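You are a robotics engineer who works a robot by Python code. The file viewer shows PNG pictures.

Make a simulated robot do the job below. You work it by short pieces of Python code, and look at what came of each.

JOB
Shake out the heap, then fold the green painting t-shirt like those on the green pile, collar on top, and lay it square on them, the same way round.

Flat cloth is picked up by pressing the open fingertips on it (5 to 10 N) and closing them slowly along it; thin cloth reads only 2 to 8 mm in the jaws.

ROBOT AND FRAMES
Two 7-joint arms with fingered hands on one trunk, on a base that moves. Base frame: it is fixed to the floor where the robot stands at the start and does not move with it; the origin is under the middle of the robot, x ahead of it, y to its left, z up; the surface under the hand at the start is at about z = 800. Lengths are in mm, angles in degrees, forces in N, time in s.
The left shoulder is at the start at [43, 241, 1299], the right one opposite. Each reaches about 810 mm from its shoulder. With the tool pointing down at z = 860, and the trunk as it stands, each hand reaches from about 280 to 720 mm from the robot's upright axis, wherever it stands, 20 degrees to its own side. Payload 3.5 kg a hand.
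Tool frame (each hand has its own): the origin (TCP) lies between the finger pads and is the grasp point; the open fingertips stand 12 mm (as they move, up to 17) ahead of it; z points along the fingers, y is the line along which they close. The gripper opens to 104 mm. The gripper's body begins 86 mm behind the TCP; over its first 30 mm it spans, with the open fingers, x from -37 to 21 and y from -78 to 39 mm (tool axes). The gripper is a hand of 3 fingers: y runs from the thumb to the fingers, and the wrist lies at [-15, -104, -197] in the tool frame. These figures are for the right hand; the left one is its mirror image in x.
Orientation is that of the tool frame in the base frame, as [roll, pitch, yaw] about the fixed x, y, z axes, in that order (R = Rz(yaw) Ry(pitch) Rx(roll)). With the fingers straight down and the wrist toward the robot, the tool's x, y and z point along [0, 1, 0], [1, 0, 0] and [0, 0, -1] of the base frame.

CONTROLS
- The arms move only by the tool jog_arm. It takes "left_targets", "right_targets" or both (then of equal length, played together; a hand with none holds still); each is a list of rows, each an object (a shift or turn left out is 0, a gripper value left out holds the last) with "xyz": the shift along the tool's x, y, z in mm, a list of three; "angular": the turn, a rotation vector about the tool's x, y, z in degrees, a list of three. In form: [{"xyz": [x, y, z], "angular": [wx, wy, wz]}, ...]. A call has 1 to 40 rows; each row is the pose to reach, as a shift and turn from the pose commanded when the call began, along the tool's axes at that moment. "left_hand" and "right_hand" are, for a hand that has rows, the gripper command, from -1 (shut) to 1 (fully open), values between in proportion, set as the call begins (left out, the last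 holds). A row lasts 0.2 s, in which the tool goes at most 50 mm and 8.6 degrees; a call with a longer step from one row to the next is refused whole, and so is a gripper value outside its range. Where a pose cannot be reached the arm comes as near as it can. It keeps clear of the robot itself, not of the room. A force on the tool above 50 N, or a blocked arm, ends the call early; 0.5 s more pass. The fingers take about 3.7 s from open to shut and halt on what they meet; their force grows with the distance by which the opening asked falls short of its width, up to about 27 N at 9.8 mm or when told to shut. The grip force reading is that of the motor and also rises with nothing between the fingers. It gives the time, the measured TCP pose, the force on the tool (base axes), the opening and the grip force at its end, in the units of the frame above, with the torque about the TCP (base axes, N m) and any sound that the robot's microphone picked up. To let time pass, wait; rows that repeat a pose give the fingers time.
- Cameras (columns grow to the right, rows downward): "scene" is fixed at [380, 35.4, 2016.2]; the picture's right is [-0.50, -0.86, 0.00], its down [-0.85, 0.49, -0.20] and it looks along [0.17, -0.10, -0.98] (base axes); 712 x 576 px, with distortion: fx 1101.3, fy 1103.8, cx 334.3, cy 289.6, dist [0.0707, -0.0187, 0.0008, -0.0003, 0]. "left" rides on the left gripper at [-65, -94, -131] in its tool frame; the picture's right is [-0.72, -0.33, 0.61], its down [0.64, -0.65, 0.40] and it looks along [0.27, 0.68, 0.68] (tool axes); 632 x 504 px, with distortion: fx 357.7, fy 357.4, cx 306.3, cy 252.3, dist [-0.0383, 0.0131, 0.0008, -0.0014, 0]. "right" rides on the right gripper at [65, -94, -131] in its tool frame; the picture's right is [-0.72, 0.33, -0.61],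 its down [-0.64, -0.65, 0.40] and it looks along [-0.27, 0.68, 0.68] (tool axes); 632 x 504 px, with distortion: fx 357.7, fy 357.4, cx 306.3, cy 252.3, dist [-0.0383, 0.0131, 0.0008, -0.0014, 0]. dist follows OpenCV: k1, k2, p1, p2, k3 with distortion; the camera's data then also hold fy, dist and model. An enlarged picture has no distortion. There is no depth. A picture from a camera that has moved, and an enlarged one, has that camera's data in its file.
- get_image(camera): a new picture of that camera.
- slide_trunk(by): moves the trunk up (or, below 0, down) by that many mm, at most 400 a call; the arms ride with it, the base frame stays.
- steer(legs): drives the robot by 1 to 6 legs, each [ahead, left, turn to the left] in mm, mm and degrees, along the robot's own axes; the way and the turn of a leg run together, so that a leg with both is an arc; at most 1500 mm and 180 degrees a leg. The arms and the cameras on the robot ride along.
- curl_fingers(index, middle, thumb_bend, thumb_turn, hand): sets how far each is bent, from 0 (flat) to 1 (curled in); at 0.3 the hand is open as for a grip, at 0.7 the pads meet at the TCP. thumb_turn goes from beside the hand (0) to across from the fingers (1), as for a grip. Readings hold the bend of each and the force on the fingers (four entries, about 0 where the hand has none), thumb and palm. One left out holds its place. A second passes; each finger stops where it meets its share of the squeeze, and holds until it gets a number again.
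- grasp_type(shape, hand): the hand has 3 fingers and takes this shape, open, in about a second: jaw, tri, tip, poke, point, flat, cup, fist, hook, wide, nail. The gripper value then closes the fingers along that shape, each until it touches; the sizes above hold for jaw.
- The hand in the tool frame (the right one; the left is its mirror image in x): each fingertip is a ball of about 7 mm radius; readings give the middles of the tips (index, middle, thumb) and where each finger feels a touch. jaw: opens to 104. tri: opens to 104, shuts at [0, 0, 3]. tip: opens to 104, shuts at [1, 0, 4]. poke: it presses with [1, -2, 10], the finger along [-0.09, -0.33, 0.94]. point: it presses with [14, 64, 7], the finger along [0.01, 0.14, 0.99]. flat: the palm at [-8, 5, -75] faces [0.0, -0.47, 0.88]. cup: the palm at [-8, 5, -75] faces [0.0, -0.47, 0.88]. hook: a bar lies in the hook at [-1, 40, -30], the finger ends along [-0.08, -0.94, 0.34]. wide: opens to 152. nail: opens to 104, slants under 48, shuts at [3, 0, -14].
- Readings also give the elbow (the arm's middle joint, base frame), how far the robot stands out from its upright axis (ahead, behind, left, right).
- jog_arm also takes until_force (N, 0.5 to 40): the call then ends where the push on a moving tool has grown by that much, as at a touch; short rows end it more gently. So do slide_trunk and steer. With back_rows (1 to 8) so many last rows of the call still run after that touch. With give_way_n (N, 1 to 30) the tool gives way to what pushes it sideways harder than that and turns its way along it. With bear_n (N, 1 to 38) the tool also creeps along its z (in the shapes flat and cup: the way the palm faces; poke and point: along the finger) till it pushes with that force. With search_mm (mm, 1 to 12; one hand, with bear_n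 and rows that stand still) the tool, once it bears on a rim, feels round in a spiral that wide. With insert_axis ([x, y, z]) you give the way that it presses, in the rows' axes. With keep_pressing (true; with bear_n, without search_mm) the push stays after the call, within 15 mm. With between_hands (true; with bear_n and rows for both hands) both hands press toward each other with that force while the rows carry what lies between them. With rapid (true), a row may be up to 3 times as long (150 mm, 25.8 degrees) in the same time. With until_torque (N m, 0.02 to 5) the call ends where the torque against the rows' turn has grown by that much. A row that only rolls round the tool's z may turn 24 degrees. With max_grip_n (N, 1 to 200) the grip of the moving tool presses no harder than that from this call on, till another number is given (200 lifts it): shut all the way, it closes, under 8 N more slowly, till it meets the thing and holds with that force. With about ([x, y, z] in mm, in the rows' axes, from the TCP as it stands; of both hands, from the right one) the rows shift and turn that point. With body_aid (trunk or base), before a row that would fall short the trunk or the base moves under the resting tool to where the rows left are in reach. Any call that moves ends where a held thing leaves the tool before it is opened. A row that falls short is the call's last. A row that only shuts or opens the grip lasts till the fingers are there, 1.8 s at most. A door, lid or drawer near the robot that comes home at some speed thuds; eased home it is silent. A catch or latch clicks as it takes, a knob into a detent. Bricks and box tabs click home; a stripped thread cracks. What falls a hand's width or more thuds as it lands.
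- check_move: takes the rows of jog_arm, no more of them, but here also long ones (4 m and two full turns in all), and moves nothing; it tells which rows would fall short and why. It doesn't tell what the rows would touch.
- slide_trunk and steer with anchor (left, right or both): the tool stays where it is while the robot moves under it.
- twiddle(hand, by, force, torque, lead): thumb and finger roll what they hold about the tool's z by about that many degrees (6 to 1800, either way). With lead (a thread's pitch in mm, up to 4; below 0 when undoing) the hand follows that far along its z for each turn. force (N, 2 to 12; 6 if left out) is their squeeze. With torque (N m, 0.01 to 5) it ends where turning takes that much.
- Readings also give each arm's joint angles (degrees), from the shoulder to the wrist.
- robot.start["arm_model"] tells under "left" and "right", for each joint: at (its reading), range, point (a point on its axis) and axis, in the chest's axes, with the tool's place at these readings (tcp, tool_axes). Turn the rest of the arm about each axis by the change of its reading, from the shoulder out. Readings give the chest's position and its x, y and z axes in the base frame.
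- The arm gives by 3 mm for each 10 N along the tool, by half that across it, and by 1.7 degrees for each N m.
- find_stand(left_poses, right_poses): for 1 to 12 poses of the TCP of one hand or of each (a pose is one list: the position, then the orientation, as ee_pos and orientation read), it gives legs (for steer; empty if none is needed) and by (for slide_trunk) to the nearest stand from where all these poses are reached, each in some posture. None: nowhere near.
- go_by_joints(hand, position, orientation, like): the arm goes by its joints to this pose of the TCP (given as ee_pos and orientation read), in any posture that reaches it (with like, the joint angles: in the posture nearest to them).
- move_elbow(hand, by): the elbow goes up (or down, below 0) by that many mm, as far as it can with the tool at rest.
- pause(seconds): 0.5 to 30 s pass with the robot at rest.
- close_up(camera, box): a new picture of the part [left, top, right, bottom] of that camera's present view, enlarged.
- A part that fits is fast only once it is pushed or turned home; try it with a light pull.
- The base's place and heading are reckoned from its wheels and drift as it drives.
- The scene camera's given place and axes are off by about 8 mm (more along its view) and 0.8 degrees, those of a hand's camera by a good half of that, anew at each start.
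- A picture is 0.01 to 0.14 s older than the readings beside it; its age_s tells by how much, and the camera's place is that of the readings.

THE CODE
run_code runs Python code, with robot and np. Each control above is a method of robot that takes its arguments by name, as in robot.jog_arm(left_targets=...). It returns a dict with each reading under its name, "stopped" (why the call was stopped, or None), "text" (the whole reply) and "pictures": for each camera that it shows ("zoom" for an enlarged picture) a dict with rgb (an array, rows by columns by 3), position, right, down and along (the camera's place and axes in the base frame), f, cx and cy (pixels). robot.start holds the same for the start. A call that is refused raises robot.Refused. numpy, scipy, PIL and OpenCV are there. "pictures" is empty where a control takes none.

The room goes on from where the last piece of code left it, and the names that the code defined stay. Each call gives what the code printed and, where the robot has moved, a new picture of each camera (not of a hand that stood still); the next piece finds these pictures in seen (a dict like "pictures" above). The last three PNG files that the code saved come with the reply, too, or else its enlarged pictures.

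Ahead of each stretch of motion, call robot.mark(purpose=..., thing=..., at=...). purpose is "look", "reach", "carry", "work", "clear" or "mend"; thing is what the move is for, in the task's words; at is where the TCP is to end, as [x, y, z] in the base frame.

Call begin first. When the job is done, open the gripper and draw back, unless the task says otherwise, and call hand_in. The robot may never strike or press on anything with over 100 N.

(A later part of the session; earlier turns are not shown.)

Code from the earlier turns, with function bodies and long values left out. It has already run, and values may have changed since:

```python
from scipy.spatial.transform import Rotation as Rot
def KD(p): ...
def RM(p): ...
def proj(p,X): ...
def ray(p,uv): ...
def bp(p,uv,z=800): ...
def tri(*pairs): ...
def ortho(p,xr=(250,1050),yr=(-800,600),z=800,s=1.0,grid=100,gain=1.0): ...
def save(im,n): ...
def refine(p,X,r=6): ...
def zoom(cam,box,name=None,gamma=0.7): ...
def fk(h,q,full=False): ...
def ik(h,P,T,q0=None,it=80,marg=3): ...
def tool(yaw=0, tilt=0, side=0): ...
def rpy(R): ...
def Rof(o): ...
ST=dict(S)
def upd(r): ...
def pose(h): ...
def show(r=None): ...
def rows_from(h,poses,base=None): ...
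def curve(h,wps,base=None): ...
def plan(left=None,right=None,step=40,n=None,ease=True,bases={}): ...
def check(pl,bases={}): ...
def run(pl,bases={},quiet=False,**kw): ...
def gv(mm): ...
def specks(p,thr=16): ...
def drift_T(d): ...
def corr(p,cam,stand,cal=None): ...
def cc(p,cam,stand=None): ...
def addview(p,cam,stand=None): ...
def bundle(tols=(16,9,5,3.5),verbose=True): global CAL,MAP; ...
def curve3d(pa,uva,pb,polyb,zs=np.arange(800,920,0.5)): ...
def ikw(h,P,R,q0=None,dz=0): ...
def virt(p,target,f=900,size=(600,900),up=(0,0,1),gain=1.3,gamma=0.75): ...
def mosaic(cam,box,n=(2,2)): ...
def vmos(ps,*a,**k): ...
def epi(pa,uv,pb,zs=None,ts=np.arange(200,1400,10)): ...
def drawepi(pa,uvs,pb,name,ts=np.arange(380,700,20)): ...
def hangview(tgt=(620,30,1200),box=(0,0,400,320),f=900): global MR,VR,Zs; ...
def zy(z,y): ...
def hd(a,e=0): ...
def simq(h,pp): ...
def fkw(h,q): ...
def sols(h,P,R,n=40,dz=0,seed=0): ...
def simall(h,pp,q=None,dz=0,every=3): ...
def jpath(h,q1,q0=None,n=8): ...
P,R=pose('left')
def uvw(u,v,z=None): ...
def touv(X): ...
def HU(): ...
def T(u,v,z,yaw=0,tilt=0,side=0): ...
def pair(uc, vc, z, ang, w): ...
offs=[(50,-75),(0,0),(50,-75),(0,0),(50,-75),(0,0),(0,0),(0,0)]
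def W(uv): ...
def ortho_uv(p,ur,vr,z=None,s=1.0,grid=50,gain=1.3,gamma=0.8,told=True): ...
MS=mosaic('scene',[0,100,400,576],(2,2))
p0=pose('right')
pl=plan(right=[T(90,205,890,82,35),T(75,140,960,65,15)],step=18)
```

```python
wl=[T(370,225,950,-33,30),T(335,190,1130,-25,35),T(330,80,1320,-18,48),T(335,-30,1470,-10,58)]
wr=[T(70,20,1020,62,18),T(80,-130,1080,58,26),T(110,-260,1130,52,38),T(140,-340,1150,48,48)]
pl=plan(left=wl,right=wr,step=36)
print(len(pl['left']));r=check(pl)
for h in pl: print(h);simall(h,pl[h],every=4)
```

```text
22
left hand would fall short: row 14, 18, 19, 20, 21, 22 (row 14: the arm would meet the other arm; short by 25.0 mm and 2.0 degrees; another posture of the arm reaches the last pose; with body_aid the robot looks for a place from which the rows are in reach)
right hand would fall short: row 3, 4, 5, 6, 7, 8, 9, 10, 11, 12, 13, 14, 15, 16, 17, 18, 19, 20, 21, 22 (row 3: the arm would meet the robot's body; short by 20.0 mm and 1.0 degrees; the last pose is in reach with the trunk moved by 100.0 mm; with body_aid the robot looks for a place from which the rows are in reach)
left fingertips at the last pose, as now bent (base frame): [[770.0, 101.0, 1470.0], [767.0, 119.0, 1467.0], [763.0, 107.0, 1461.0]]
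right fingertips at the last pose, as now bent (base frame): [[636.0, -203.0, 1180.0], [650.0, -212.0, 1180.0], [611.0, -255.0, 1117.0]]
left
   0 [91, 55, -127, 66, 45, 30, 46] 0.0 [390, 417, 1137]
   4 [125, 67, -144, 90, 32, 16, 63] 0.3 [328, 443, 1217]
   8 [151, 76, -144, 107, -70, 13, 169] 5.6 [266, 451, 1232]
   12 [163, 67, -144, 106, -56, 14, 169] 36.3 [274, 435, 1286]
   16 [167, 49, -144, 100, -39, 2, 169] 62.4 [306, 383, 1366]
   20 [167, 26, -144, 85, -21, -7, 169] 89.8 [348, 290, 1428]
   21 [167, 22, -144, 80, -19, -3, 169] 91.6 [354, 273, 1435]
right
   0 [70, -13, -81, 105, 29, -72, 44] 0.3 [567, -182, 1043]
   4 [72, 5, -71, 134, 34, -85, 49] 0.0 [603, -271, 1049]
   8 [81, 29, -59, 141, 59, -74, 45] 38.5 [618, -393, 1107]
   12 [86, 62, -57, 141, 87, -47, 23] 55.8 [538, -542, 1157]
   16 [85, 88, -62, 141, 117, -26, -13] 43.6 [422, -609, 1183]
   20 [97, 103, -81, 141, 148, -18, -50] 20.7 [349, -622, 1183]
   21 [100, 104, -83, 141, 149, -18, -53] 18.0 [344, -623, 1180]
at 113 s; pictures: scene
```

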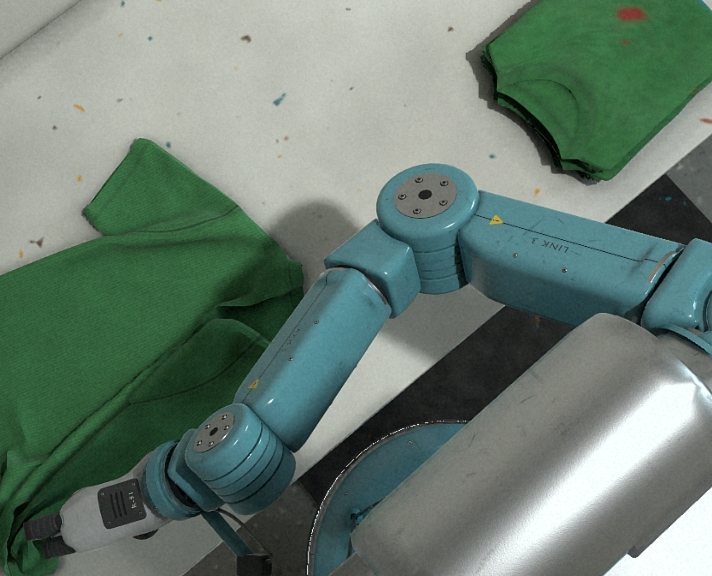

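```python
robot.mark(purpose='mend',thing='lift the green t-shirt by its far hem corner so the twist unrolls',at=uvw(335,-30,1470).round(0).tolist())
r=upd(robot.slide_trunk(by=120));show()
r=upd(robot.move_elbow(hand='left',by=-130));show()
wl=[T(340,195,1130,-25,32),T(330,80,1320,-18,46),T(335,-30,1470,-10,58)]
wr=[T(120,-20,1080,58,18),T(160,-190,1100,52,32),T(170,-340,1140,48,48)]
pl=plan(left=wl,right=wr,step=36)
print(len(pl['left']));r=check(pl)
for h in pl: print(h);simall(h,pl[h],every=4)
```

```text
left [773.4, 366.2, 944.9] [149.7, 0.0, 65.3] F [0.6, 0.9, -0.8] open 0.0 grip 27.2 q [68.0, 48.7, -95.8, 48.9, 8.8, 32.0, 69.1] elb [374.0, 388.0, 1201.0]
right [478.0, 229.1, 1079.1] [165.0, 0.2, 165.5] F [-0.5, -0.8, -0.2] open 69.3 grip 0.1 q [52.0, -17.8, -70.2, 95.1, 23.9, -72.9, 25.2] elb [493.0, -171.0, 1121.0]
t 115.1 stopped None base [217.4, -94.3, 10.4] chest [240.8, -91.9, 1300.1] [-395.0, 359.0]
left [773.4, 365.9, 945.3] [150.0, 0.0, 65.7] F [0.9, 0.8, -0.9] open 0.0 grip 27.0 q [39.3, 25.4, 5.1, 49.2, -99.7, 57.4, 104.5] elb [372.0, 310.0, 1096.0]
right [477.2, 228.9, 1079.8] [164.9, 0.3, 165.6] F [-0.5, -0.6, 0.3] open 69.3 grip 0.0 q [52.0, -17.8, -70.2, 95.2, 23.8, -72.9, 25.3] elb [493.0, -171.0, 1121.0]
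t 117.9 stopped None base [217.4, -94.3, 10.4] chest [240.1, -92.1, 1300.7] [-395.0, 359.0]
18
every row is in reach
left fingertips at the last pose, as now bent (base frame): [[766.0, 102.0, 1471.0], [762.0, 120.0, 1467.0], [759.0, 108.0, 1461.0]]
right fingertips at the last pose, as now bent (base frame): [[667.0, -198.0, 1166.0], [681.0, -206.0, 1166.0], [641.0, -249.0, 1104.0]]
left
   0 [36, 27, 5, 58, -101, 57, 112] 0.1 [356, 314, 1087]
   4 [27, 34, 6, 96, -116, 60, 152] 0.0 [310, 339, 1084]
   8 [38, 22, 10, 113, -134, 75, 169] 0.1 [373, 297, 1087]
   12 [55, -3, 9, 120, -161, 89, 169] 0.0 [466, 184, 1131]
   16 [67, -7, 3, 112, -161, 81, 169] 48.5 [500, 163, 1192]
   17 [69, -8, 2, 110, -161, 80, 169] 53.7 [503, 161, 1200]
right
   0 [51, -15, -70, 99, 24, -74, 26] 0.3 [498, -184, 1116]
   4 [48, 5, -63, 120, 27, -76, 26] 0.0 [520, -288, 1091]
   8 [41, 28, -53, 133, 32, -64, 23] 0.1 [502, -412, 1088]
   12 [29, 54, -40, 138, 43, -39, 19] 0.1 [447, -534, 1134]
   16 [11, 86, -30, 133, 55, 7, 17] 0.2 [385, -615, 1268]
   17 [9, 90, -30, 132, 57, 13, 16] 0.5 [383, -617, 1287]
at 118 s; pictures: scene, right, left
```

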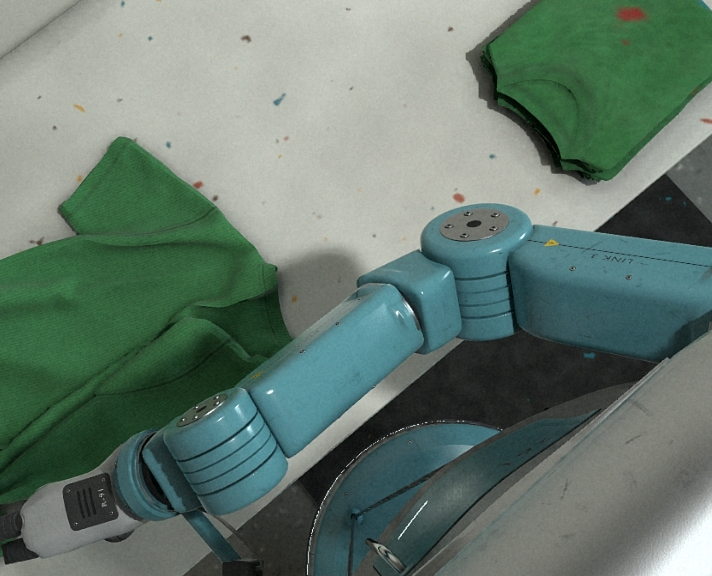

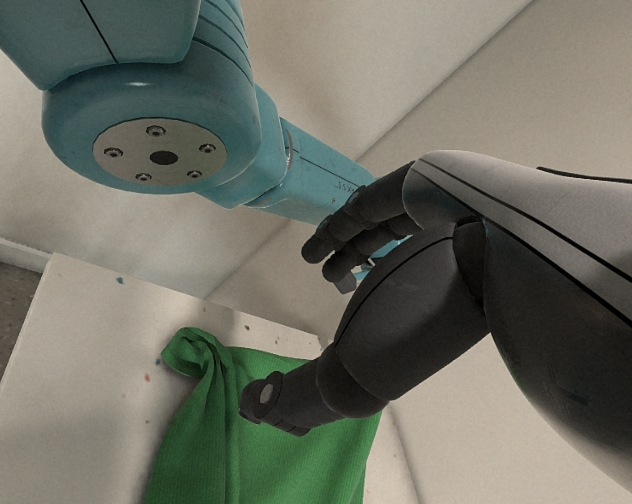

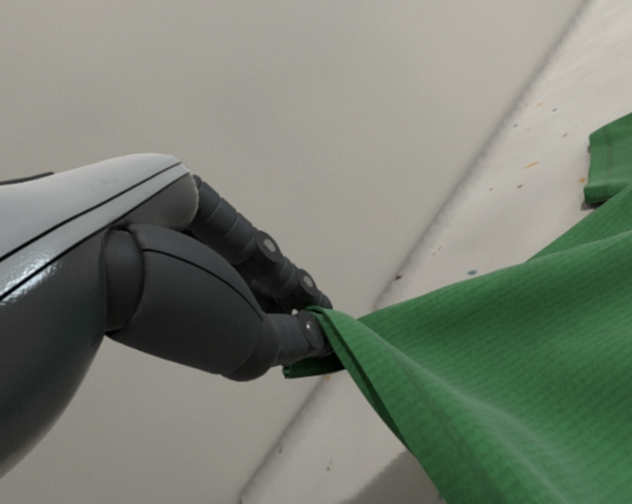

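```python
plA={h:p[:9] for h,p in pl.items()}
r=run(plA);print(ST['left_elbow'],ST['right_elbow'])
```

```text
left at [ 730.2  282.3 1226.1] err [-0.8  0.3  0.7] rot err 0.2 F [1.3, 0.6, -2.2] open 0.0 grip 27.3 q [38.5, 20.5, 11.1, 113.2, -135.0, 77.0, 167.6]
right at [5.8640e+02 3.0000e-01 1.0854e+03] err [-0.8 -0.7 -0.9] rot err 0.3 F [-0.9, -0.6, 0.2] open 69.3 grip 0.0 q [53.6, 34.6, -67.0, 133.2, 29.6, -57.0, 37.1]
t 120.4 stopped None []
[377.0, 289.0, 1085.0] [535.0, -435.0, 1139.0]
at 121 s; pictures: scene, right, left
```

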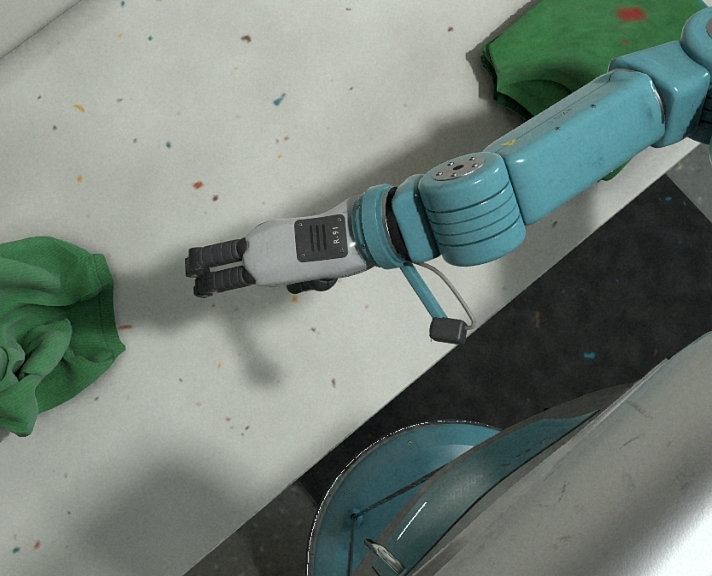

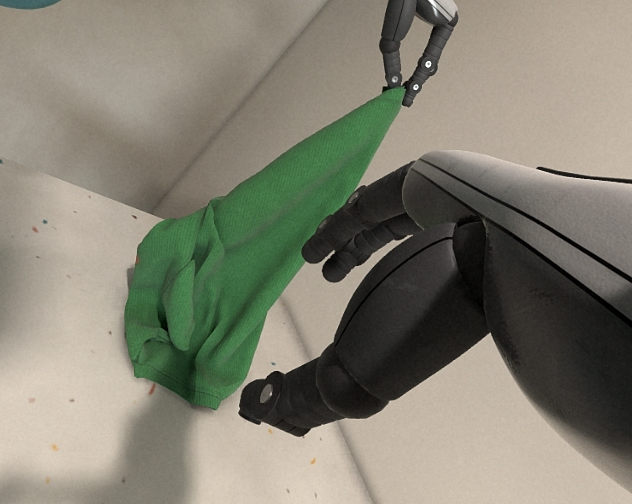

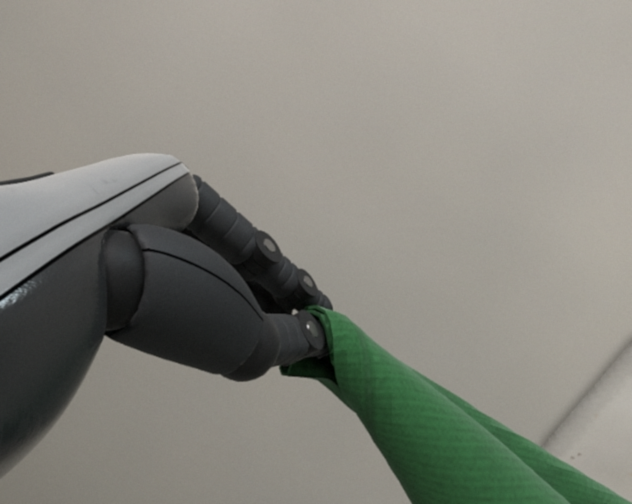

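```python
wl=[T(330,60,1350,-18,48),T(335,-30,1480,-12,58)]
wr=[T(160,-230,1110,52,36),T(175,-320,1140,48,46)]
pl=plan(left=wl,right=wr,step=36)
check(pl)
for ya in (-60,25,45):
    print(ya);check({'left':pl['left']+[T(335,-30,1480,ya,58)]})
for o in sols('left',*wl[-1],20): print(o)
```

```text
left hand would fall short: row 7, 8, 9, 10 (row 7: joint 5, 7 at its end (1 is at the shoulder); short by 35.0 mm and 3.0 degrees; another posture of the arm reaches the last pose; with body_aid the robot looks for a place from which the rows are in reach)
left fingertips at the last pose, as now bent (base frame): [[767.0, 100.0, 1480.0], [763.0, 119.0, 1475.0], [760.0, 107.0, 1470.0]]
right fingertips at the last pose, as now bent (base frame): [[670.0, -175.0, 1167.0], [685.0, -184.0, 1167.0], [644.0, -229.0, 1106.0]]
-60
left hand would fall short: row 7, 8, 9, 10, 11 (row 7: joint 5, 7 at its end (1 is at the shoulder); short by 35.0 mm and 3.0 degrees; another posture of the arm reaches the last pose; with body_aid the robot looks for a place from which the rows are in reach)
left fingertips at the last pose, as now bent (base frame): [[760.0, 99.0, 1480.0], [771.0, 114.0, 1475.0], [760.0, 109.0, 1470.0]]
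25
left hand would fall short: row 7, 8, 9, 10, 11 (row 7: joint 5, 7 at its end (1 is at the shoulder); short by 35.0 mm and 3.0 degrees; another posture of the arm reaches the last pose; with body_aid the robot looks for a place from which the rows are in reach)
left fingertips at the last pose, as now bent (base frame): [[770.0, 105.0, 1480.0], [756.0, 117.0, 1475.0], [761.0, 105.0, 1470.0]]
45
left hand would fall short: row 7, 8, 9, 10, 11 (row 7: joint 5, 7 at its end (1 is at the shoulder); short by 35.0 mm and 3.0 degrees; another posture of the arm reaches the last pose; with body_aid the robot looks for a place from which the rows are in reach)
left fingertips at the last pose, as now bent (base frame): [[771.0, 108.0, 1480.0], [754.0, 115.0, 1475.0], [762.0, 105.0, 1470.0]]
(array([ 72., -17.,  -2., 110.,  -4., -84.,  -5.]), np.float64(0.1), array([ 506.,  111., 1219.]), array([ 541.,  130., 1496.]))
(array([ 72., -20.,   0., 110.,  -5., -84.,  -7.]), np.float64(0.2), array([ 505.,   98., 1220.]), array([ 541.,  130., 1496.]))
(array([ 72., -20.,   1., 110.,  -6., -84.,  -8.]), np.float64(0.0), array([ 505.,   96., 1221.]), array([ 541.,  130., 1496.]))
(array([ 72., -20.,   1., 110.,  -6., -84.,  -8.]), np.float64(0.0), array([ 505.,   96., 1221.]), array([ 541.,  130., 1496.]))
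(array([ 72., -20.,   1., 110.,  -6., -84.,  -8.]), np.float64(0.0), array([ 505.,   96., 1221.]), array([ 541.,  130., 1496.]))
(array([ 75.,   3., -17., 110.,   7., -83.,  17.]), np.float64(0.0), array([ 505.,  208., 1230.]), array([ 541.,  130., 1496.]))
(array([ 77.,   9., -22., 110.,  10., -82.,  24.]), np.float64(0.4), array([ 501.,  235., 1240.]), array([ 541.,  130., 1496.]))
(array([ 80.,  15., -28., 110.,  14., -81.,  31.]), np.float64(0.0), array([ 493.,  265., 1256.]), array([ 541.,  130., 1496.]))
(array([ 83.,  20., -34., 110.,  17., -79.,  37.]), np.float64(0.0), array([ 484.,  287., 1272.]), array([ 541.,  130., 1496.]))
(array([ 88.,  26., -41., 110.,  20., -77.,  44.]), np.float64(0.0), array([ 473.,  310., 1293.]), array([ 541.,  130., 1496.]))
(array([ 90.,  28., -44., 110.,  21., -75.,  48.]), np.float64(0.1), array([ 467.,  318., 1303.]), array([ 541.,  130., 1496.]))
(array([-45., 140.,  79., 110.,  31., -56.,  88.]), np.float64(0.2), array([ 375.,  352., 1459.]), array([ 541.,  130., 1496.]))
(array([-39., 141.,  70., 110.,  31., -53.,  94.]), np.float64(0.0), array([ 362.,  344., 1480.]), array([ 541.,  130., 1496.]))
(array([-32., 144.,  61., 110.,  31., -50., 102.]), np.float64(0.1), array([ 347.,  331., 1503.]), array([ 541.,  130., 1496.]))
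(array([  93.,   30.,  -48.,  110., -157.,   74., -129.]), np.float64(0.0), array([ 460.,  328., 1315.]), array([ 541.,  130., 1496.]))
(array([  95.,   32.,  -51.,  110., -156.,   73., -126.]), np.float64(0.1), array([ 455.,  333., 1324.]), array([ 541.,  130., 1496.]))
(array([ 152.,   34., -123.,  110., -149.,   48.,  -75.]), np.float64(0.0), array([ 340.,  323., 1514.]), array([ 541.,  130., 1496.]))
at 123 s; pictures: scene
```

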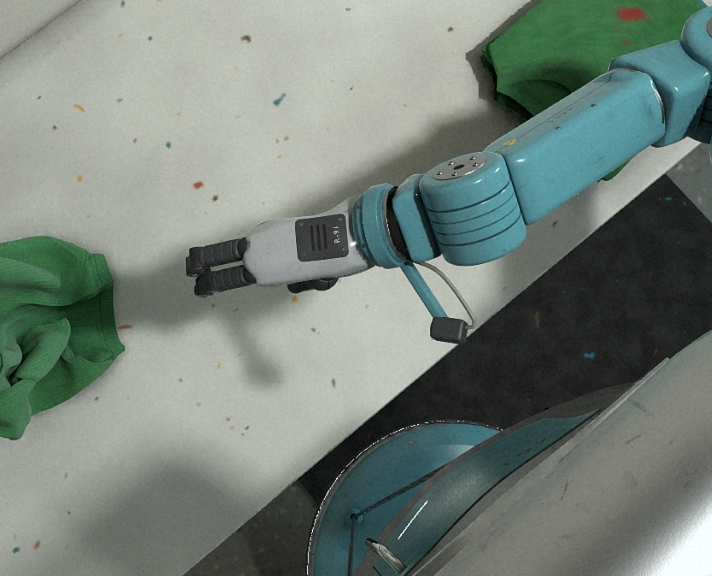

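```python
goal=T(335,-30,1480,-12,58)
for like in ([83,20,-34,110,17,-79,37],[100,36,-58,110,27,-68,62],[125,42,-90,110,35,-55,85]):
    o=ikw('left',*goal,like);print(o);jpath('left',o[0])
```

```text
(array([ 83.,  20., -34., 110.,  17., -79.,  37.]), np.float64(0.0), array([ 485.,  287., 1271.]), array([ 541.,  130., 1496.]))
   [ 730.  282. 1226.] z [ 0.62 -0.12 -0.78] y [ 0.76 -0.15  0.63]
   [ 740.  203. 1344.] z [ 0.85 -0.29 -0.43] y [ 0.32 -0.37  0.87]
   [ 709.  152. 1456.] z [ 0.89 -0.45 -0.02] y [-0.13 -0.32  0.94]
   [ 670.  141. 1547.] z [ 0.82 -0.47  0.32] y [-0.43 -0.12  0.9 ]
   [ 655.  158. 1607.] z [ 0.78 -0.36  0.51] y [-0.52  0.1   0.85]
   [ 676.  175. 1629.] z [ 0.84 -0.22  0.49] y [-0.43  0.26  0.86]
   [ 721.  171. 1612.] z [ 0.96 -0.14  0.25] y [-0.2   0.31  0.93]
   [ 760.  142. 1556.] z [ 0.99 -0.1  -0.14] y [0.16 0.23 0.96]
   [ 765.  107. 1474.] z [ 0.84 -0.02 -0.54] y [ 0.54 -0.02  0.84]
(array([101.,  35., -60., 110.,  26., -70.,  60.]), np.float64(0.4), array([ 441.,  346., 1349.]), array([ 541.,  130., 1496.]))
   [ 730.  282. 1226.] z [ 0.62 -0.12 -0.78] y [ 0.76 -0.15  0.63]
   [ 737.  185. 1348.] z [ 0.82 -0.33 -0.47] y [ 0.33 -0.4   0.86]
   [ 699.  111. 1454.] z [ 0.83 -0.55 -0.13] y [-0.11 -0.38  0.92]
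   [ 655.   74. 1539.] z [ 0.73 -0.66  0.15] y [-0.37 -0.2   0.91]
   [ 637.   66. 1599.] z [ 0.68 -0.65  0.33] y [-0.43  0.01  0.9 ]
   [ 657.   68. 1627.] z [ 0.74 -0.57  0.35] y [-0.34  0.14  0.93]
   [ 703.   71. 1615.] z [ 0.88 -0.45  0.18] y [-0.12  0.16  0.98]
   [ 749.   79. 1559.] z [ 0.95 -0.27 -0.15] y [0.18 0.09 0.98]
   [ 766.  104. 1473.] z [ 0.84 -0.03 -0.54] y [ 0.54 -0.02  0.84]
(array([127.,  41., -92., 110.,  31., -59.,  82.]), np.float64(0.0), array([ 389.,  357., 1435.]), array([ 541.,  130., 1496.]))
   [ 730.  282. 1226.] z [ 0.62 -0.12 -0.78] y [ 0.76 -0.15  0.63]
   [ 733.  158. 1355.] z [ 0.79 -0.36 -0.5 ] y [ 0.33 -0.44  0.84]
   [ 685.   59. 1452.] z [ 0.75 -0.62 -0.24] y [-0.09 -0.46  0.88]
   [ 631.   -4. 1520.] z [ 0.61 -0.79 -0.06] y [-0.33 -0.32  0.89]
   [ 606.  -36. 1566.] z [ 0.53 -0.85  0.05] y [-0.35 -0.17  0.92]
   [ 625.  -46. 1589.] z [ 0.58 -0.81  0.07] y [-0.23 -0.09  0.97]
   [ 678.  -32. 1582.] z [ 0.74 -0.67 -0.03] y [-0.02 -0.07  1.  ]
   [ 736.   19. 1542.] z [ 0.88 -0.4  -0.25] y [ 0.25 -0.07  0.97]
   [ 764.  111. 1479.] z [ 0.85 -0.03 -0.53] y [ 0.53 -0.01  0.85]
at 123 s; pictures: none, as the robot has not moved
```

```python
goal=T(335,-30,1480,-12,58)
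r=upd(robot.go_by_joints(hand='left',position=goal[0].round(1).tolist(),orientation=rpy(goal[1]),like=[86,24,-38,110,19,-78,41]));show()
P,R=pose('left')
pr=plan(right=[T(165,-230,1110,50,36),T(180,-330,1140,46,46)],n=8)['right']
offs=[(0,-65),(0,0),(0,-65),(0,0),(0,0),(0,0),(0,0),(0,0)]
pl={'left':[(P+[0,0,b],R) for a,b in offs],'right':pr[:8]}
print(len(pr))
r=run(pl,rapid=True)
r=upd(robot.pause(seconds=2))
```

```text
Traceback (most recent call last):
  File "code70", line 3, in <module>
    r=upd(robot.go_by_joints(hand='left',position=goal[0].round(1).tolist(),orientation=rpy(goal[1]),like=[86,24,-38,110,19,-78,41]));show()
          ~~~~~~~~~~~~~~~~~~^^^^^^^^^^^^^^^^^^^^^^^^^^^^^^^^^^^^^^^^^^^^^^^^^^^^^^^^^^^^^^^^^^^^^^^^^^^^^^^^^^^^^^^^^^^^^^^^^^^^^^^^
Refused: it found no way there; nothing moved
at 123 s; pictures: scene
```

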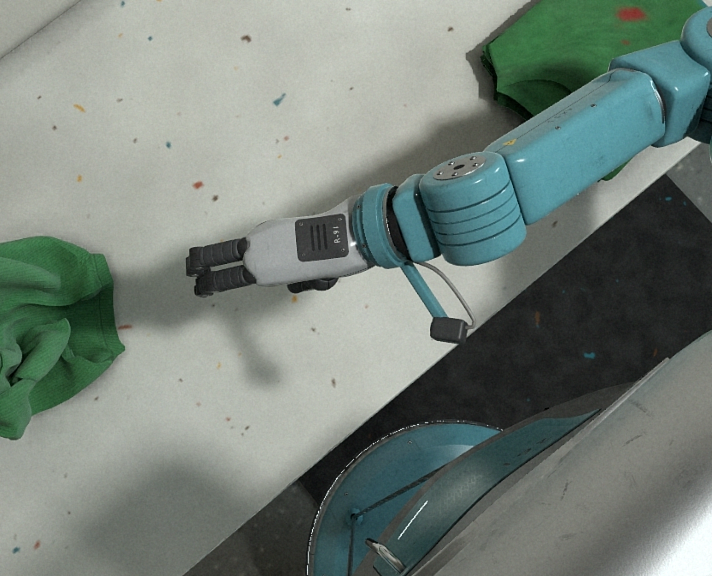

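```python
q0=np.array(ST['left_joint angles']);q1=ikw('left',*goal,[86,24,-38,110,19,-78,41])[0]
def jrows(h,q0,q1,n,dq=None):
    e0=pose(h)[0]-fkw(h,q0)[0];out=[]
    for s in np.linspace(0,1,n+1)[1:]:
        p,R=fkw(h,q0+(q1-q0)*s+(0 if dq is None else np.array(dq)*np.sin(np.pi*s)));out.append((p+e0*(1-s),R))
    return out
for dq in (None,[-14,0,0,-8,0,0,0]):
    L=jrows('left',q0,q1,26,dq)
    pl={'left':L,'right':plan(right=[T(165,-230,1110,50,36),T(180,-330,1140,46,46)],n=14)['right']}
    pl['right']+= [pl['right'][-1]]*(len(L)-len(pl['right']))
    print(max(p[0][2] for p in L),max(np.linalg.norm(a[0]-b[0]) for a,b in zip(L,L[1:])),max(np.degrees(Rot.from_matrix(a[1].T@b[1]).magnitude()) for a,b in zip(L,L[1:])))
    check(pl);simall('left',L,every=3)
```

```text
1633.792769384853 44.98405455078685 9.978533150906609
left hand would fall short: row 21, 22, 23, 24, 25, 26 (row 21: joint 2, 5 at its end (1 is at the shoulder); short by 21.0 mm and 7.0 degrees; another posture of the arm reaches the last pose; with body_aid the robot looks for a place from which the rows are in reach)
left fingertips at the last pose, as now bent (base frame): [[767.0, 97.0, 1478.0], [764.0, 115.0, 1473.0], [760.0, 103.0, 1468.0]]
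right fingertips at the last pose, as now bent (base frame): [[678.0, -184.0, 1167.0], [692.0, -194.0, 1167.0], [649.0, -237.0, 1106.0]]
   0 [41, 19, 10, 113, -130, 72, 162] 0.1 [388, 284, 1090]
   3 [47, 14, 9, 113, -114, 60, 145] 0.1 [419, 262, 1105]
   6 [52, 6, 9, 112, -101, 51, 131] 0.1 [449, 229, 1123]
   9 [57, -2, 10, 112, -95, 43, 123] 0.0 [473, 188, 1143]
   12 [62, -10, 11, 112, -101, 33, 126] 0.1 [488, 152, 1165]
   15 [66, -19, 14, 111, -125, 31, 142] 0.2 [496, 104, 1191]
   18 [68, -20, 11, 110, -157, 35, 169] 3.1 [499, 100, 1201]
   21 [69, -20, 12, 109, -161, 51, 169] 28.3 [501, 101, 1206]
   24 [67, -20, 13, 111, -161, 72, 169] 61.8 [498, 100, 1199]
   25 [71, -9, 3, 108, -161, 81, 169] 49.2 [506, 157, 1211]
1505.567565805813 29.04559574724156 7.93847138075327
left hand would fall short: row 20, 21, 22, 23, 24, 25, 26 (row 20: joint 2, 5 at its end (1 is at the shoulder); short by 4.0 mm and 2.0 degrees; another posture of the arm reaches the last pose; with body_aid the robot looks for a place from which the rows are in reach)
left fingertips at the last pose, as now bent (base frame): [[767.0, 97.0, 1478.0], [764.0, 115.0, 1473.0], [760.0, 103.0, 1468.0]]
right fingertips at the last pose, as now bent (base frame): [[678.0, -184.0, 1167.0], [692.0, -194.0, 1167.0], [649.0, -237.0, 1106.0]]
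   0 [39, 19, 10, 112, -130, 72, 162] 0.1 [382, 282, 1084]
   3 [40, 14, 9, 109, -114, 60, 145] 0.1 [396, 258, 1082]
   6 [42, 6, 10, 106, -102, 51, 131] 0.1 [414, 223, 1082]
   9 [44, -1, 12, 104, -96, 42, 123] 0.0 [432, 185, 1090]
   12 [48, -8, 13, 104, -102, 31, 125] 0.1 [449, 154, 1105]
   15 [54, -17, 17, 104, -127, 28, 142] 0.3 [468, 111, 1134]
   18 [59, -20, 14, 105, -161, 34, 169] 1.6 [480, 98, 1159]
   21 [63, -20, 15, 105, -161, 49, 169] 33.6 [489, 100, 1176]
   24 [66, -20, 13, 110, -161, 71, 169] 63.9 [495, 100, 1190]
   25 [71, -9, 3, 108, -161, 81, 169] 49.2 [506, 157, 1211]
at 123 s; pictures: scene
```

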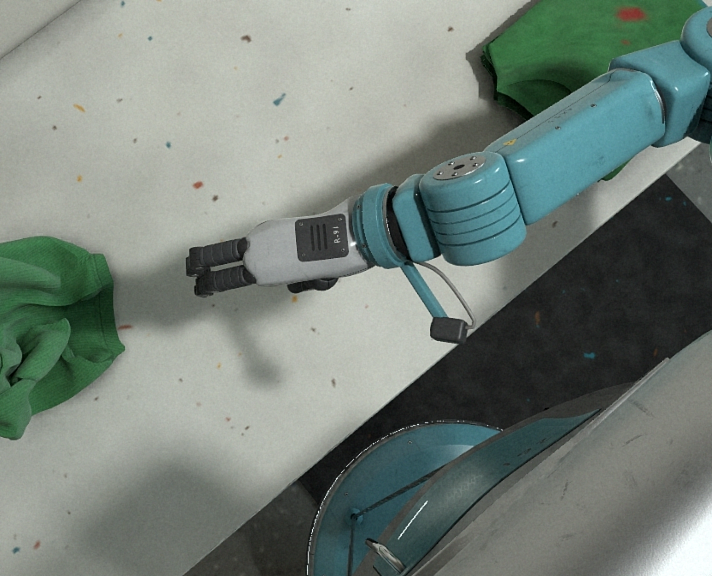

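```python
def jdev(h,q1):
    q0=np.array(ST[h+'_joint angles']);Ps=np.array([fkw(h,q0+(q1-q0)*s)[0] for s in np.linspace(0,1,31)])
    a,b=Ps[0],Ps[-1];t=np.clip((Ps-a)@(b-a)/((b-a)@(b-a)),0,1);return np.linalg.norm(Ps-a-t[:,None]*(b-a),axis=1).max().round(0),Ps[:,2].max().round(0)
for args in [(335,-30,1480,-12,58),(335,-20,1480,-15,72),(350,-20,1480,-20,75),(360,-20,1470,-25,70)]:
    goal=T(*args);o=ikw('left',*goal,[80,20,-34,105,15,-65,37]);print(args,o[0],jdev('left',o[0]))
goal=T(350,-20,1480,-20,75);o=ikw('left',*goal,[80,20,-34,105,15,-65,37])
r=upd(robot.go_by_joints(hand='left',position=goal[0].round(1).tolist(),orientation=rpy(goal[1]),like=o[0].tolist()));show()
```

```text
(335, -30, 1480, -12, 58) [ 84.  20. -34. 110.  17. -79.  38.] (np.float64(190.0), np.float64(1635.0))
(335, -20, 1480, -15, 72) [ 73.  24. -32. 116.   7. -61.  41.] (np.float64(155.0), np.float64(1598.0))
(350, -20, 1480, -20, 75) [ 70.  25. -30. 112.  11. -50.  39.] (np.float64(145.0), np.float64(1579.0))
(360, -20, 1470, -25, 70) [ 72.  28. -30. 108.  24. -47.  33.] (np.float64(154.0), np.float64(1579.0))
Traceback (most recent call last):
  File "code72", line 8, in <module>
    r=upd(robot.go_by_joints(hand='left',position=goal[0].round(1).tolist(),orientation=rpy(goal[1]),like=o[0].tolist()));show()
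          ~~~~~~~~~~~~~~~~~~^^^^^^^^^^^^^^^^^^^^^^^^^^^^^^^^^^^^^^^^^^^^^^^^^^^^^^^^^^^^^^^^^^^^^^^^^^^^^^^^^^^^^^^^^^^^
Refused: it found no way there; nothing moved
at 123 s; pictures: scene
```

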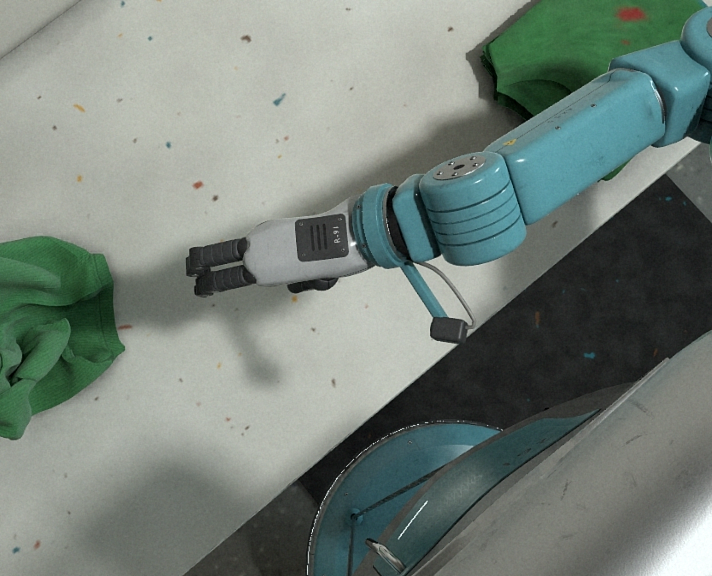

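```python
pl=plan(right=[T(165,-250,1110,50,36),T(180,-340,1130,44,42)],step=40)
r=run(pl)
done=False
for args in [(350,-20,1480,-20,75),(350,40,1480,-25,80),(335,-30,1480,-12,58)]:
    goal=T(*args);o=ikw('left',*goal,[80,20,-34,105,15,-65,37])
    try:
        r=upd(robot.go_by_joints(hand='left',position=goal[0].round(1).tolist(),orientation=rpy(goal[1]),like=o[0].tolist()));show();done=True;break
    except robot.Refused as ex: print(args,ex)
```

```text
right at [ 666.1 -224.1 1129.1] err [-0.6  0.4 -0.9] rot err 0.6 F [-1.1, -1.2, -0.1] open 69.3 grip 0.0 q [5.2, 85.2, -20.6, 133.6, 17.7, -2.1, 56.2]
t 125.3 stopped None []
(350, -20, 1480, -20, 75) it found no way there; nothing moved
(350, 40, 1480, -25, 80) it found no way there; nothing moved
(335, -30, 1480, -12, 58) it found no way there; nothing moved
at 125 s; pictures: scene, right
```

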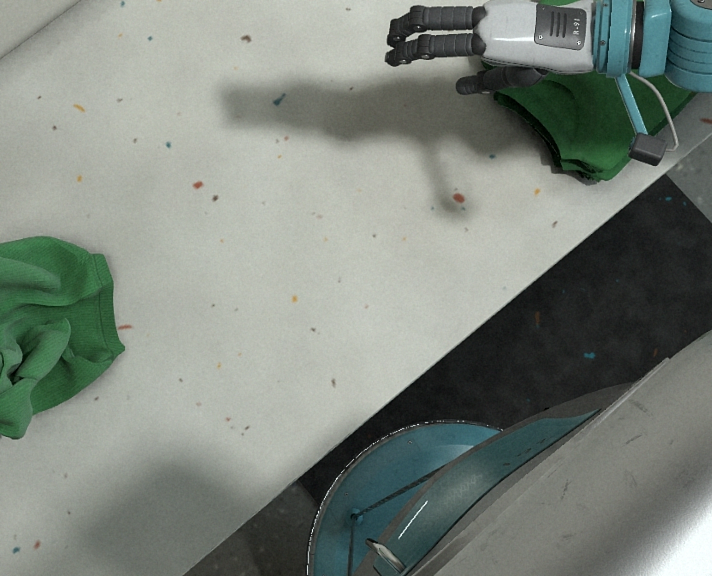

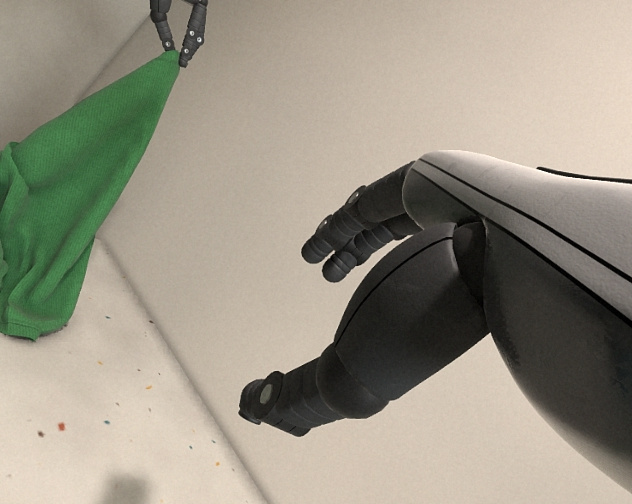

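```python
for dz in (150,250):
  for ya,ti,si in [(-10,55,0),(-30,50,0),(-50,50,0),(-10,50,-25),(-10,50,25),(15,50,-30),(15,50,30)]:
    p0=pose('left');b={'left':(p0[0]+[0,0,dz],p0[1])}
    L=plan(left=[T(335,-10,1480,ya,ti,si)],bases=b)['left']
    o=simall('left',L,dz=dz,every=0)
    print(dz,ya,ti,si,o[-1][0],max(x[1] for x in o),o[-1][2])
```

```text
150 -10 55 0 [  44.   -6.    1.  122. -161.   71.  169.] 39.8 [ 436.  159. 1240.]
150 -30 50 0 [  51.   -2.    2.  116. -150.   80.  169.] 0.5 [ 457.  182. 1268.]
150 -50 50 0 [  56.   11.    2.  101. -117.   76.  159.] 0.0 [ 454.  248. 1291.]
150 -10 50 -25 [  46.  -20.   15.  119. -161.   76.  169.] 50.0 [ 445.   92. 1259.]
150 -10 50 25 [  55.   11.  -15.  120. -161.   79.  169.] 38.8 [ 453.  244. 1286.]
150 15 50 -30 [  33.  -20.   10.  122. -161.   51.  169.] 115.2 [ 397.   81. 1216.]
150 15 50 30 [  65.   16.  -21.  115. -161.   89.  169.] 115.3 [ 469.  268. 1332.]
250 -10 55 0 [  27.   -3.   -2.  122. -161.   54.  169.] 32.9 [ 363.  159. 1285.]
250 -30 50 0 [  34.    4.   -2.  118. -145.   64.  167.] 0.0 [ 388.  201. 1306.]
250 -50 50 0 [  41.   10.    3.  103. -114.   69.  148.] 0.1 [ 407.  235. 1330.]
250 -10 50 -25 [  29.  -20.   10.  121. -161.   61.  169.] 29.9 [ 378.   77. 1303.]
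250 -10 50 25 [  38.   16.  -16.  122. -161.   64.  169.] 46.3 [ 388.  255. 1324.]
250 15 50 -30 [  17.  -20.    5.  119. -161.   33.  169.] 93.9 [ 327.   66. 1280.]
250 15 50 30 [  45.   18.  -17.  120. -161.   75.  169.] 126.1 [ 410.  270. 1351.]
at 125 s; pictures: none, as the robot has not moved
```

```python
r=upd(robot.slide_trunk(by=230));show()
pl=plan(left=[T(335,-20,1480,-36,50)],right=[T(180,-340,1130,44,42)],step=40)
r=check(pl)
if 'every row' in r['text']:
    r=run(pl)
    P,R=pose('left')
    r=run({'left':[(P+[0,0,b],R) for b in (-70,0,-70,0,0,0)]},rapid=True)
    r=upd(robot.pause(seconds=2.5))
```

```text
left [730.1, 282.4, 1454.5] [141.1, -0.1, 78.7] F [0.2, 1.1, -1.9] open 0.0 grip 27.4 q [38.5, 14.7, 13.5, 108.0, -138.3, 78.4, 161.3] elb [379.0, 262.0, 1320.0]
right [667.4, -224.2, 1358.6] [137.9, 0.1, 144.4] F [-0.9, -1.5, 0.2] open 69.3 grip 0.0 q [32.4, 83.1, -50.4, 129.2, 23.2, -1.3, 50.9] elb [380.0, -613.0, 1491.0]
t 128.6 stopped None base [217.4, -94.3, 10.4] chest [219.1, -96.1, 1530.5] [-625.0, 129.0]
every row is in reach
left fingertips at the last pose, as now bent (base frame): [[762.0, 109.0, 1481.0], [766.0, 128.0, 1477.0], [757.0, 119.0, 1472.0]]
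right fingertips at the last pose, as now bent (base frame): [[679.0, -193.0, 1156.0], [693.0, -203.0, 1156.0], [647.0, -249.0, 1100.0]]
left at [ 761.6  117.9 1481.1] err [ 0.1 -0.3  1.1] rot err 0.1 F [1.2, 1.7, -2.4] open 0.0 grip 26.6 q [38.3, 0.4, 2.3, 108.8, -138.5, 67.9, 157.7]
right at [ 664.1 -224.1 1129.7] err [-2.6  0.4 -0.3] rot err 0.6 F [-0.9, -1.2, 0.1] open 69.3 grip 0.0 q [6.8, 55.3, -45.1, 96.2, 7.9, 18.2, 35.7]
t 130.9 stopped None []
left at [ 760.4  118.6 1481.2] err [-1.2  0.7  0.1] rot err 0.0 F [1.7, 1.4, -2.6] open 0.0 grip 27.5 q [38.2, 3.5, -0.1, 108.9, -137.3, 65.9, 160.5]
t 132.6 stopped None []
at 136 s; pictures: scene, left
```

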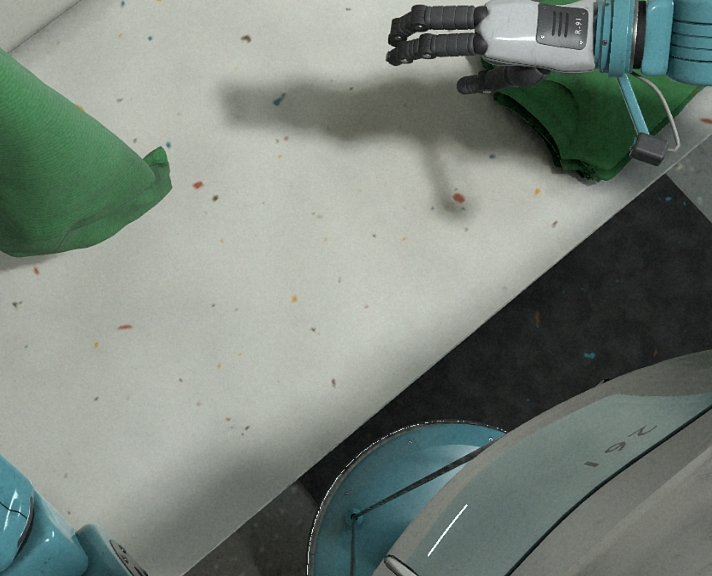

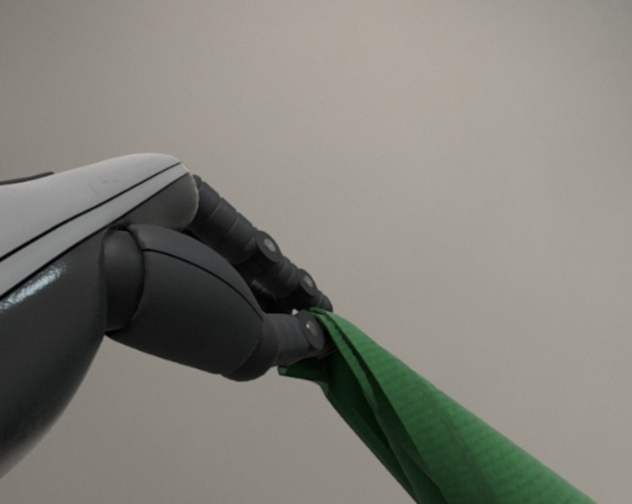

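```python
MR=mosaic('right',[0,0,400,420]);VR=vmos(MR,pose('left')[0]-[0,0,300],f=950,size=(600,1200),gain=1.5);save(VR['rgb'],'vr.png')
Zs=cc(zoom('scene',[0,30,260,290],'zs.png'),'scene');Zl=cc(zoom('left',[250,270,632,504],'zl.png',0.6),'left')
```

```text
at 136 s; pictures: vr.png, zs.png, zl.png
```

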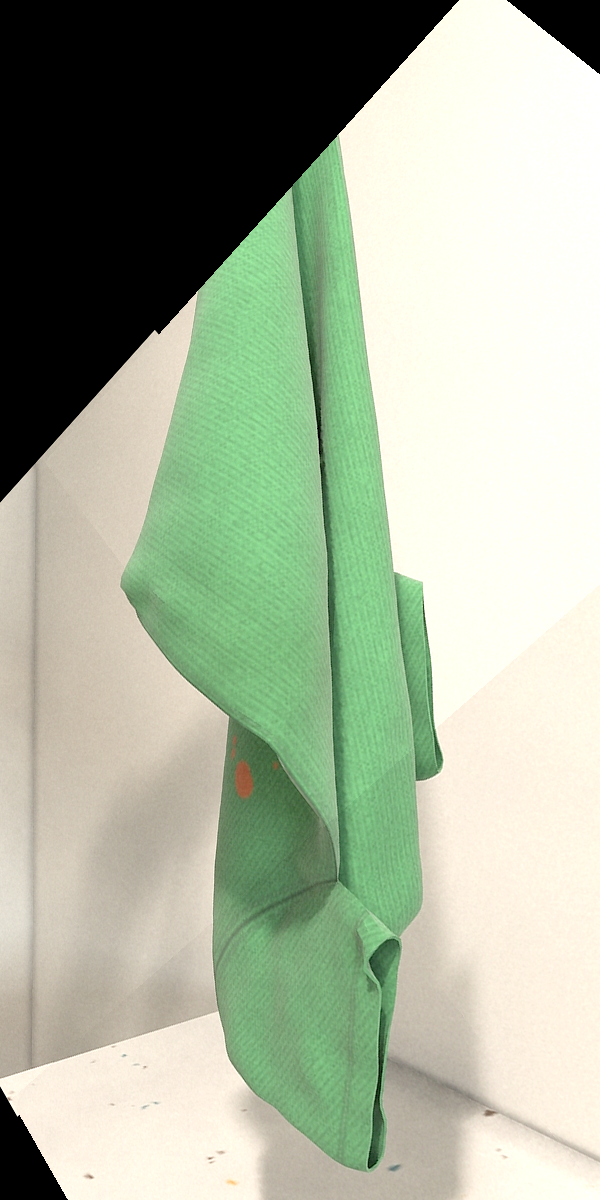

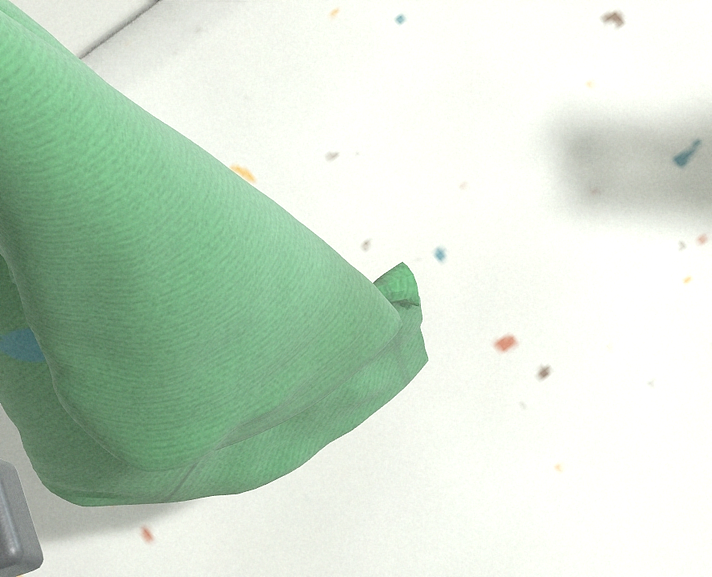

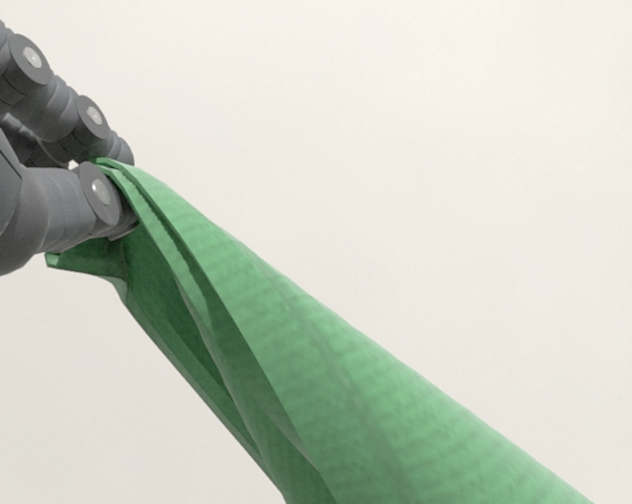

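```python
V3=vmos([cc(zoom('right',[40,60,200,200]),'right')],VR['position']+ray(VR,(150,590))[0]*550,f=2600,size=(600,700),gain=1.5);save(V3['rgb'],'v3.png')
Zs['rgb']=(np.clip(Zs['rgb']/255*1.3,0,1)**0.75*255).astype(np.uint8)
drawepi(VR,[(122,585),(150,510),(195,330),(190,680),(270,742),(338,882),(370,1170),(325,590)],Zs,'ep.png',ts=np.arange(400,760,10))
print(VR['position'],touv(VR['position']))
```

```text
[ 520.80617732 -317.31341057 1167.34727783] [  19.80211466 -405.00150395 1167.34727783]
at 136 s; pictures: v3.png, ep.png
```

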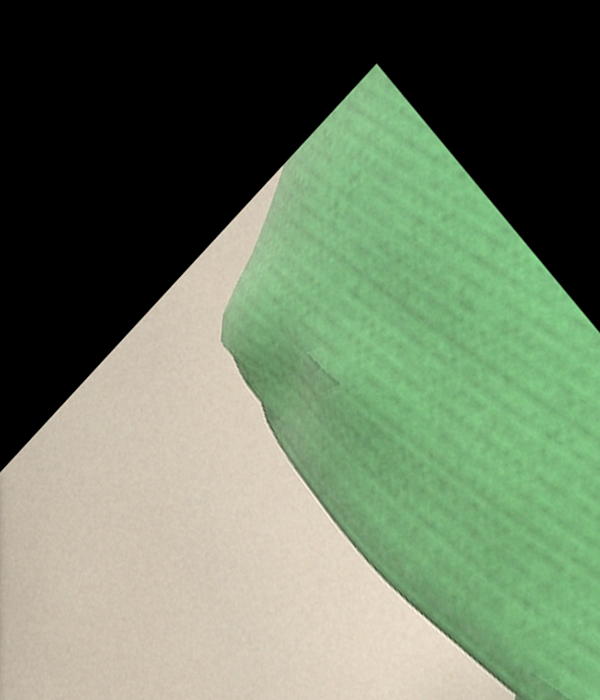

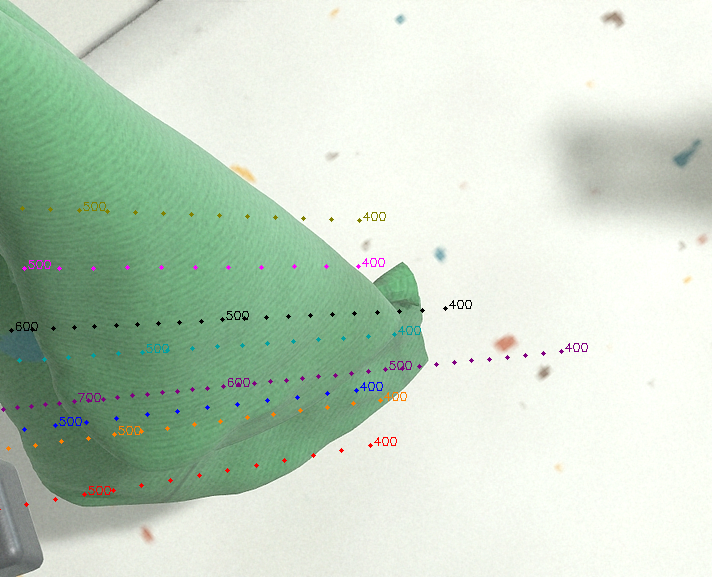

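```python
print(VR['position']+ray(VR,(122,585))[0]*478)
Zs2=cc(zoom('scene',[0,120,150,270],'zs2.png',0.8),'scene')
im=ortho(Zs2,(640,780),(20,190),z=1190,s=4.5,grid=20,gain=1.8);save(im,'o.png')
```

```text
[ 670.47114408  136.20130685 1187.56605146]
at 136 s; pictures: zs2.png, o.png
```

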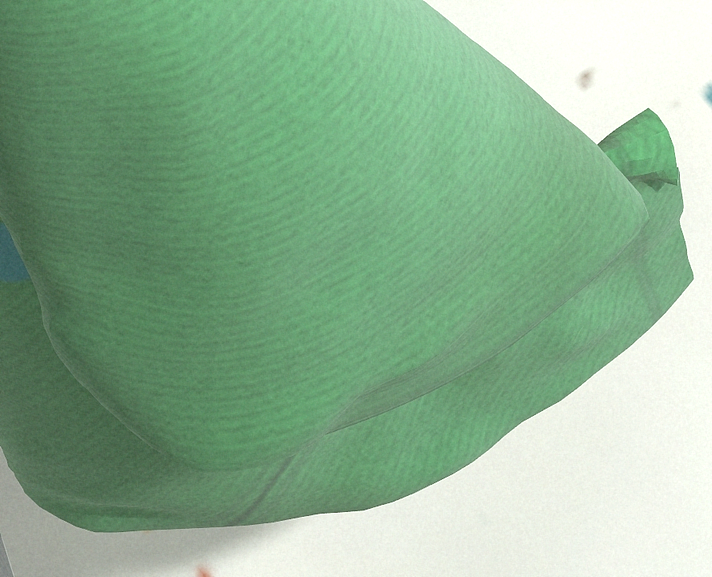

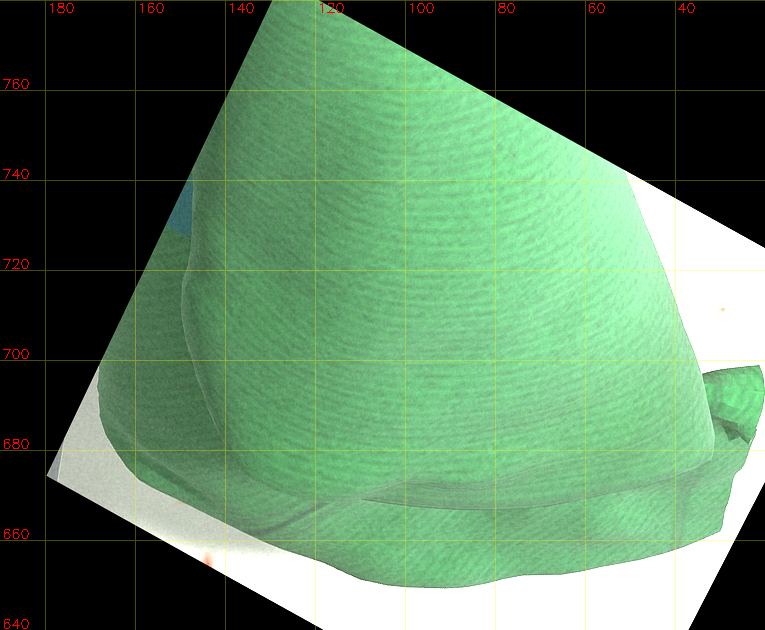

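```python
for dz in (0,120):
 for v in (-40,60):
  for ya in (50,70,90,110):
    for ti in (10,35):
        best=[o for o in sols('left',*T(300,v,1480,ya,ti),10,dz=dz) if o[0][5]<0]
        if best:
            o=min(best,key=lambda o:max(abs(o[0][5])/115,abs(o[0][6])/172,abs(o[0][4])/164,abs(o[0][2])/147))
            print(dz,v,ya,ti,o[0].astype(int).tolist(),o[2].astype(int).tolist())
        else: print(dz,v,ya,ti,None)
```

```text
0 -40 50 10 None
0 -40 50 35 None
0 -40 70 10 [119, -8, -117, 53, 90, -109, 116] [469, 127, 1659]
0 -40 70 35 None
0 -40 90 10 None
0 -40 90 35 None
0 -40 110 10 None
0 -40 110 35 None
0 60 50 10 None
0 60 50 35 [48, -20, -18, 98, -69, -99, 31] [437, 75, 1360]
0 60 70 10 None
0 60 70 35 [58, -20, -20, 76, -77, -112, 48] [463, 79, 1404]
0 60 90 10 [120, -1, -129, 50, 99, -112, 122] [466, 165, 1664]
0 60 90 35 None
0 60 110 10 None
0 60 110 35 None
120 -40 50 10 [109, 4, -116, 80, 74, -95, 123] [482, 190, 1737]
120 -40 50 35 [40, -20, -35, 80, -66, -103, 59] [411, 63, 1453]
120 -40 70 10 None
120 -40 70 35 None
120 -40 90 10 [99, -19, -126, 26, 92, -112, 125] [489, 73, 1677]
120 -40 90 35 None
120 -40 110 10 None
120 -40 110 35 None
120 60 50 10 [105, 23, -109, 93, 62, -99, 118] [454, 287, 1715]
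120 60 50 35 [30, -20, -18, 97, -73, -87, 45] [376, 64, 1420]
120 60 70 10 None
120 60 70 35 [43, -20, -19, 75, -79, -105, 62] [422, 71, 1463]
120 60 90 10 [103, 5, -115, 58, 82, -112, 135] [488, 198, 1706]
120 60 90 35 None
120 60 110 10 None
120 60 110 35 None
at 136 s; pictures: none, as the robot has not moved
```

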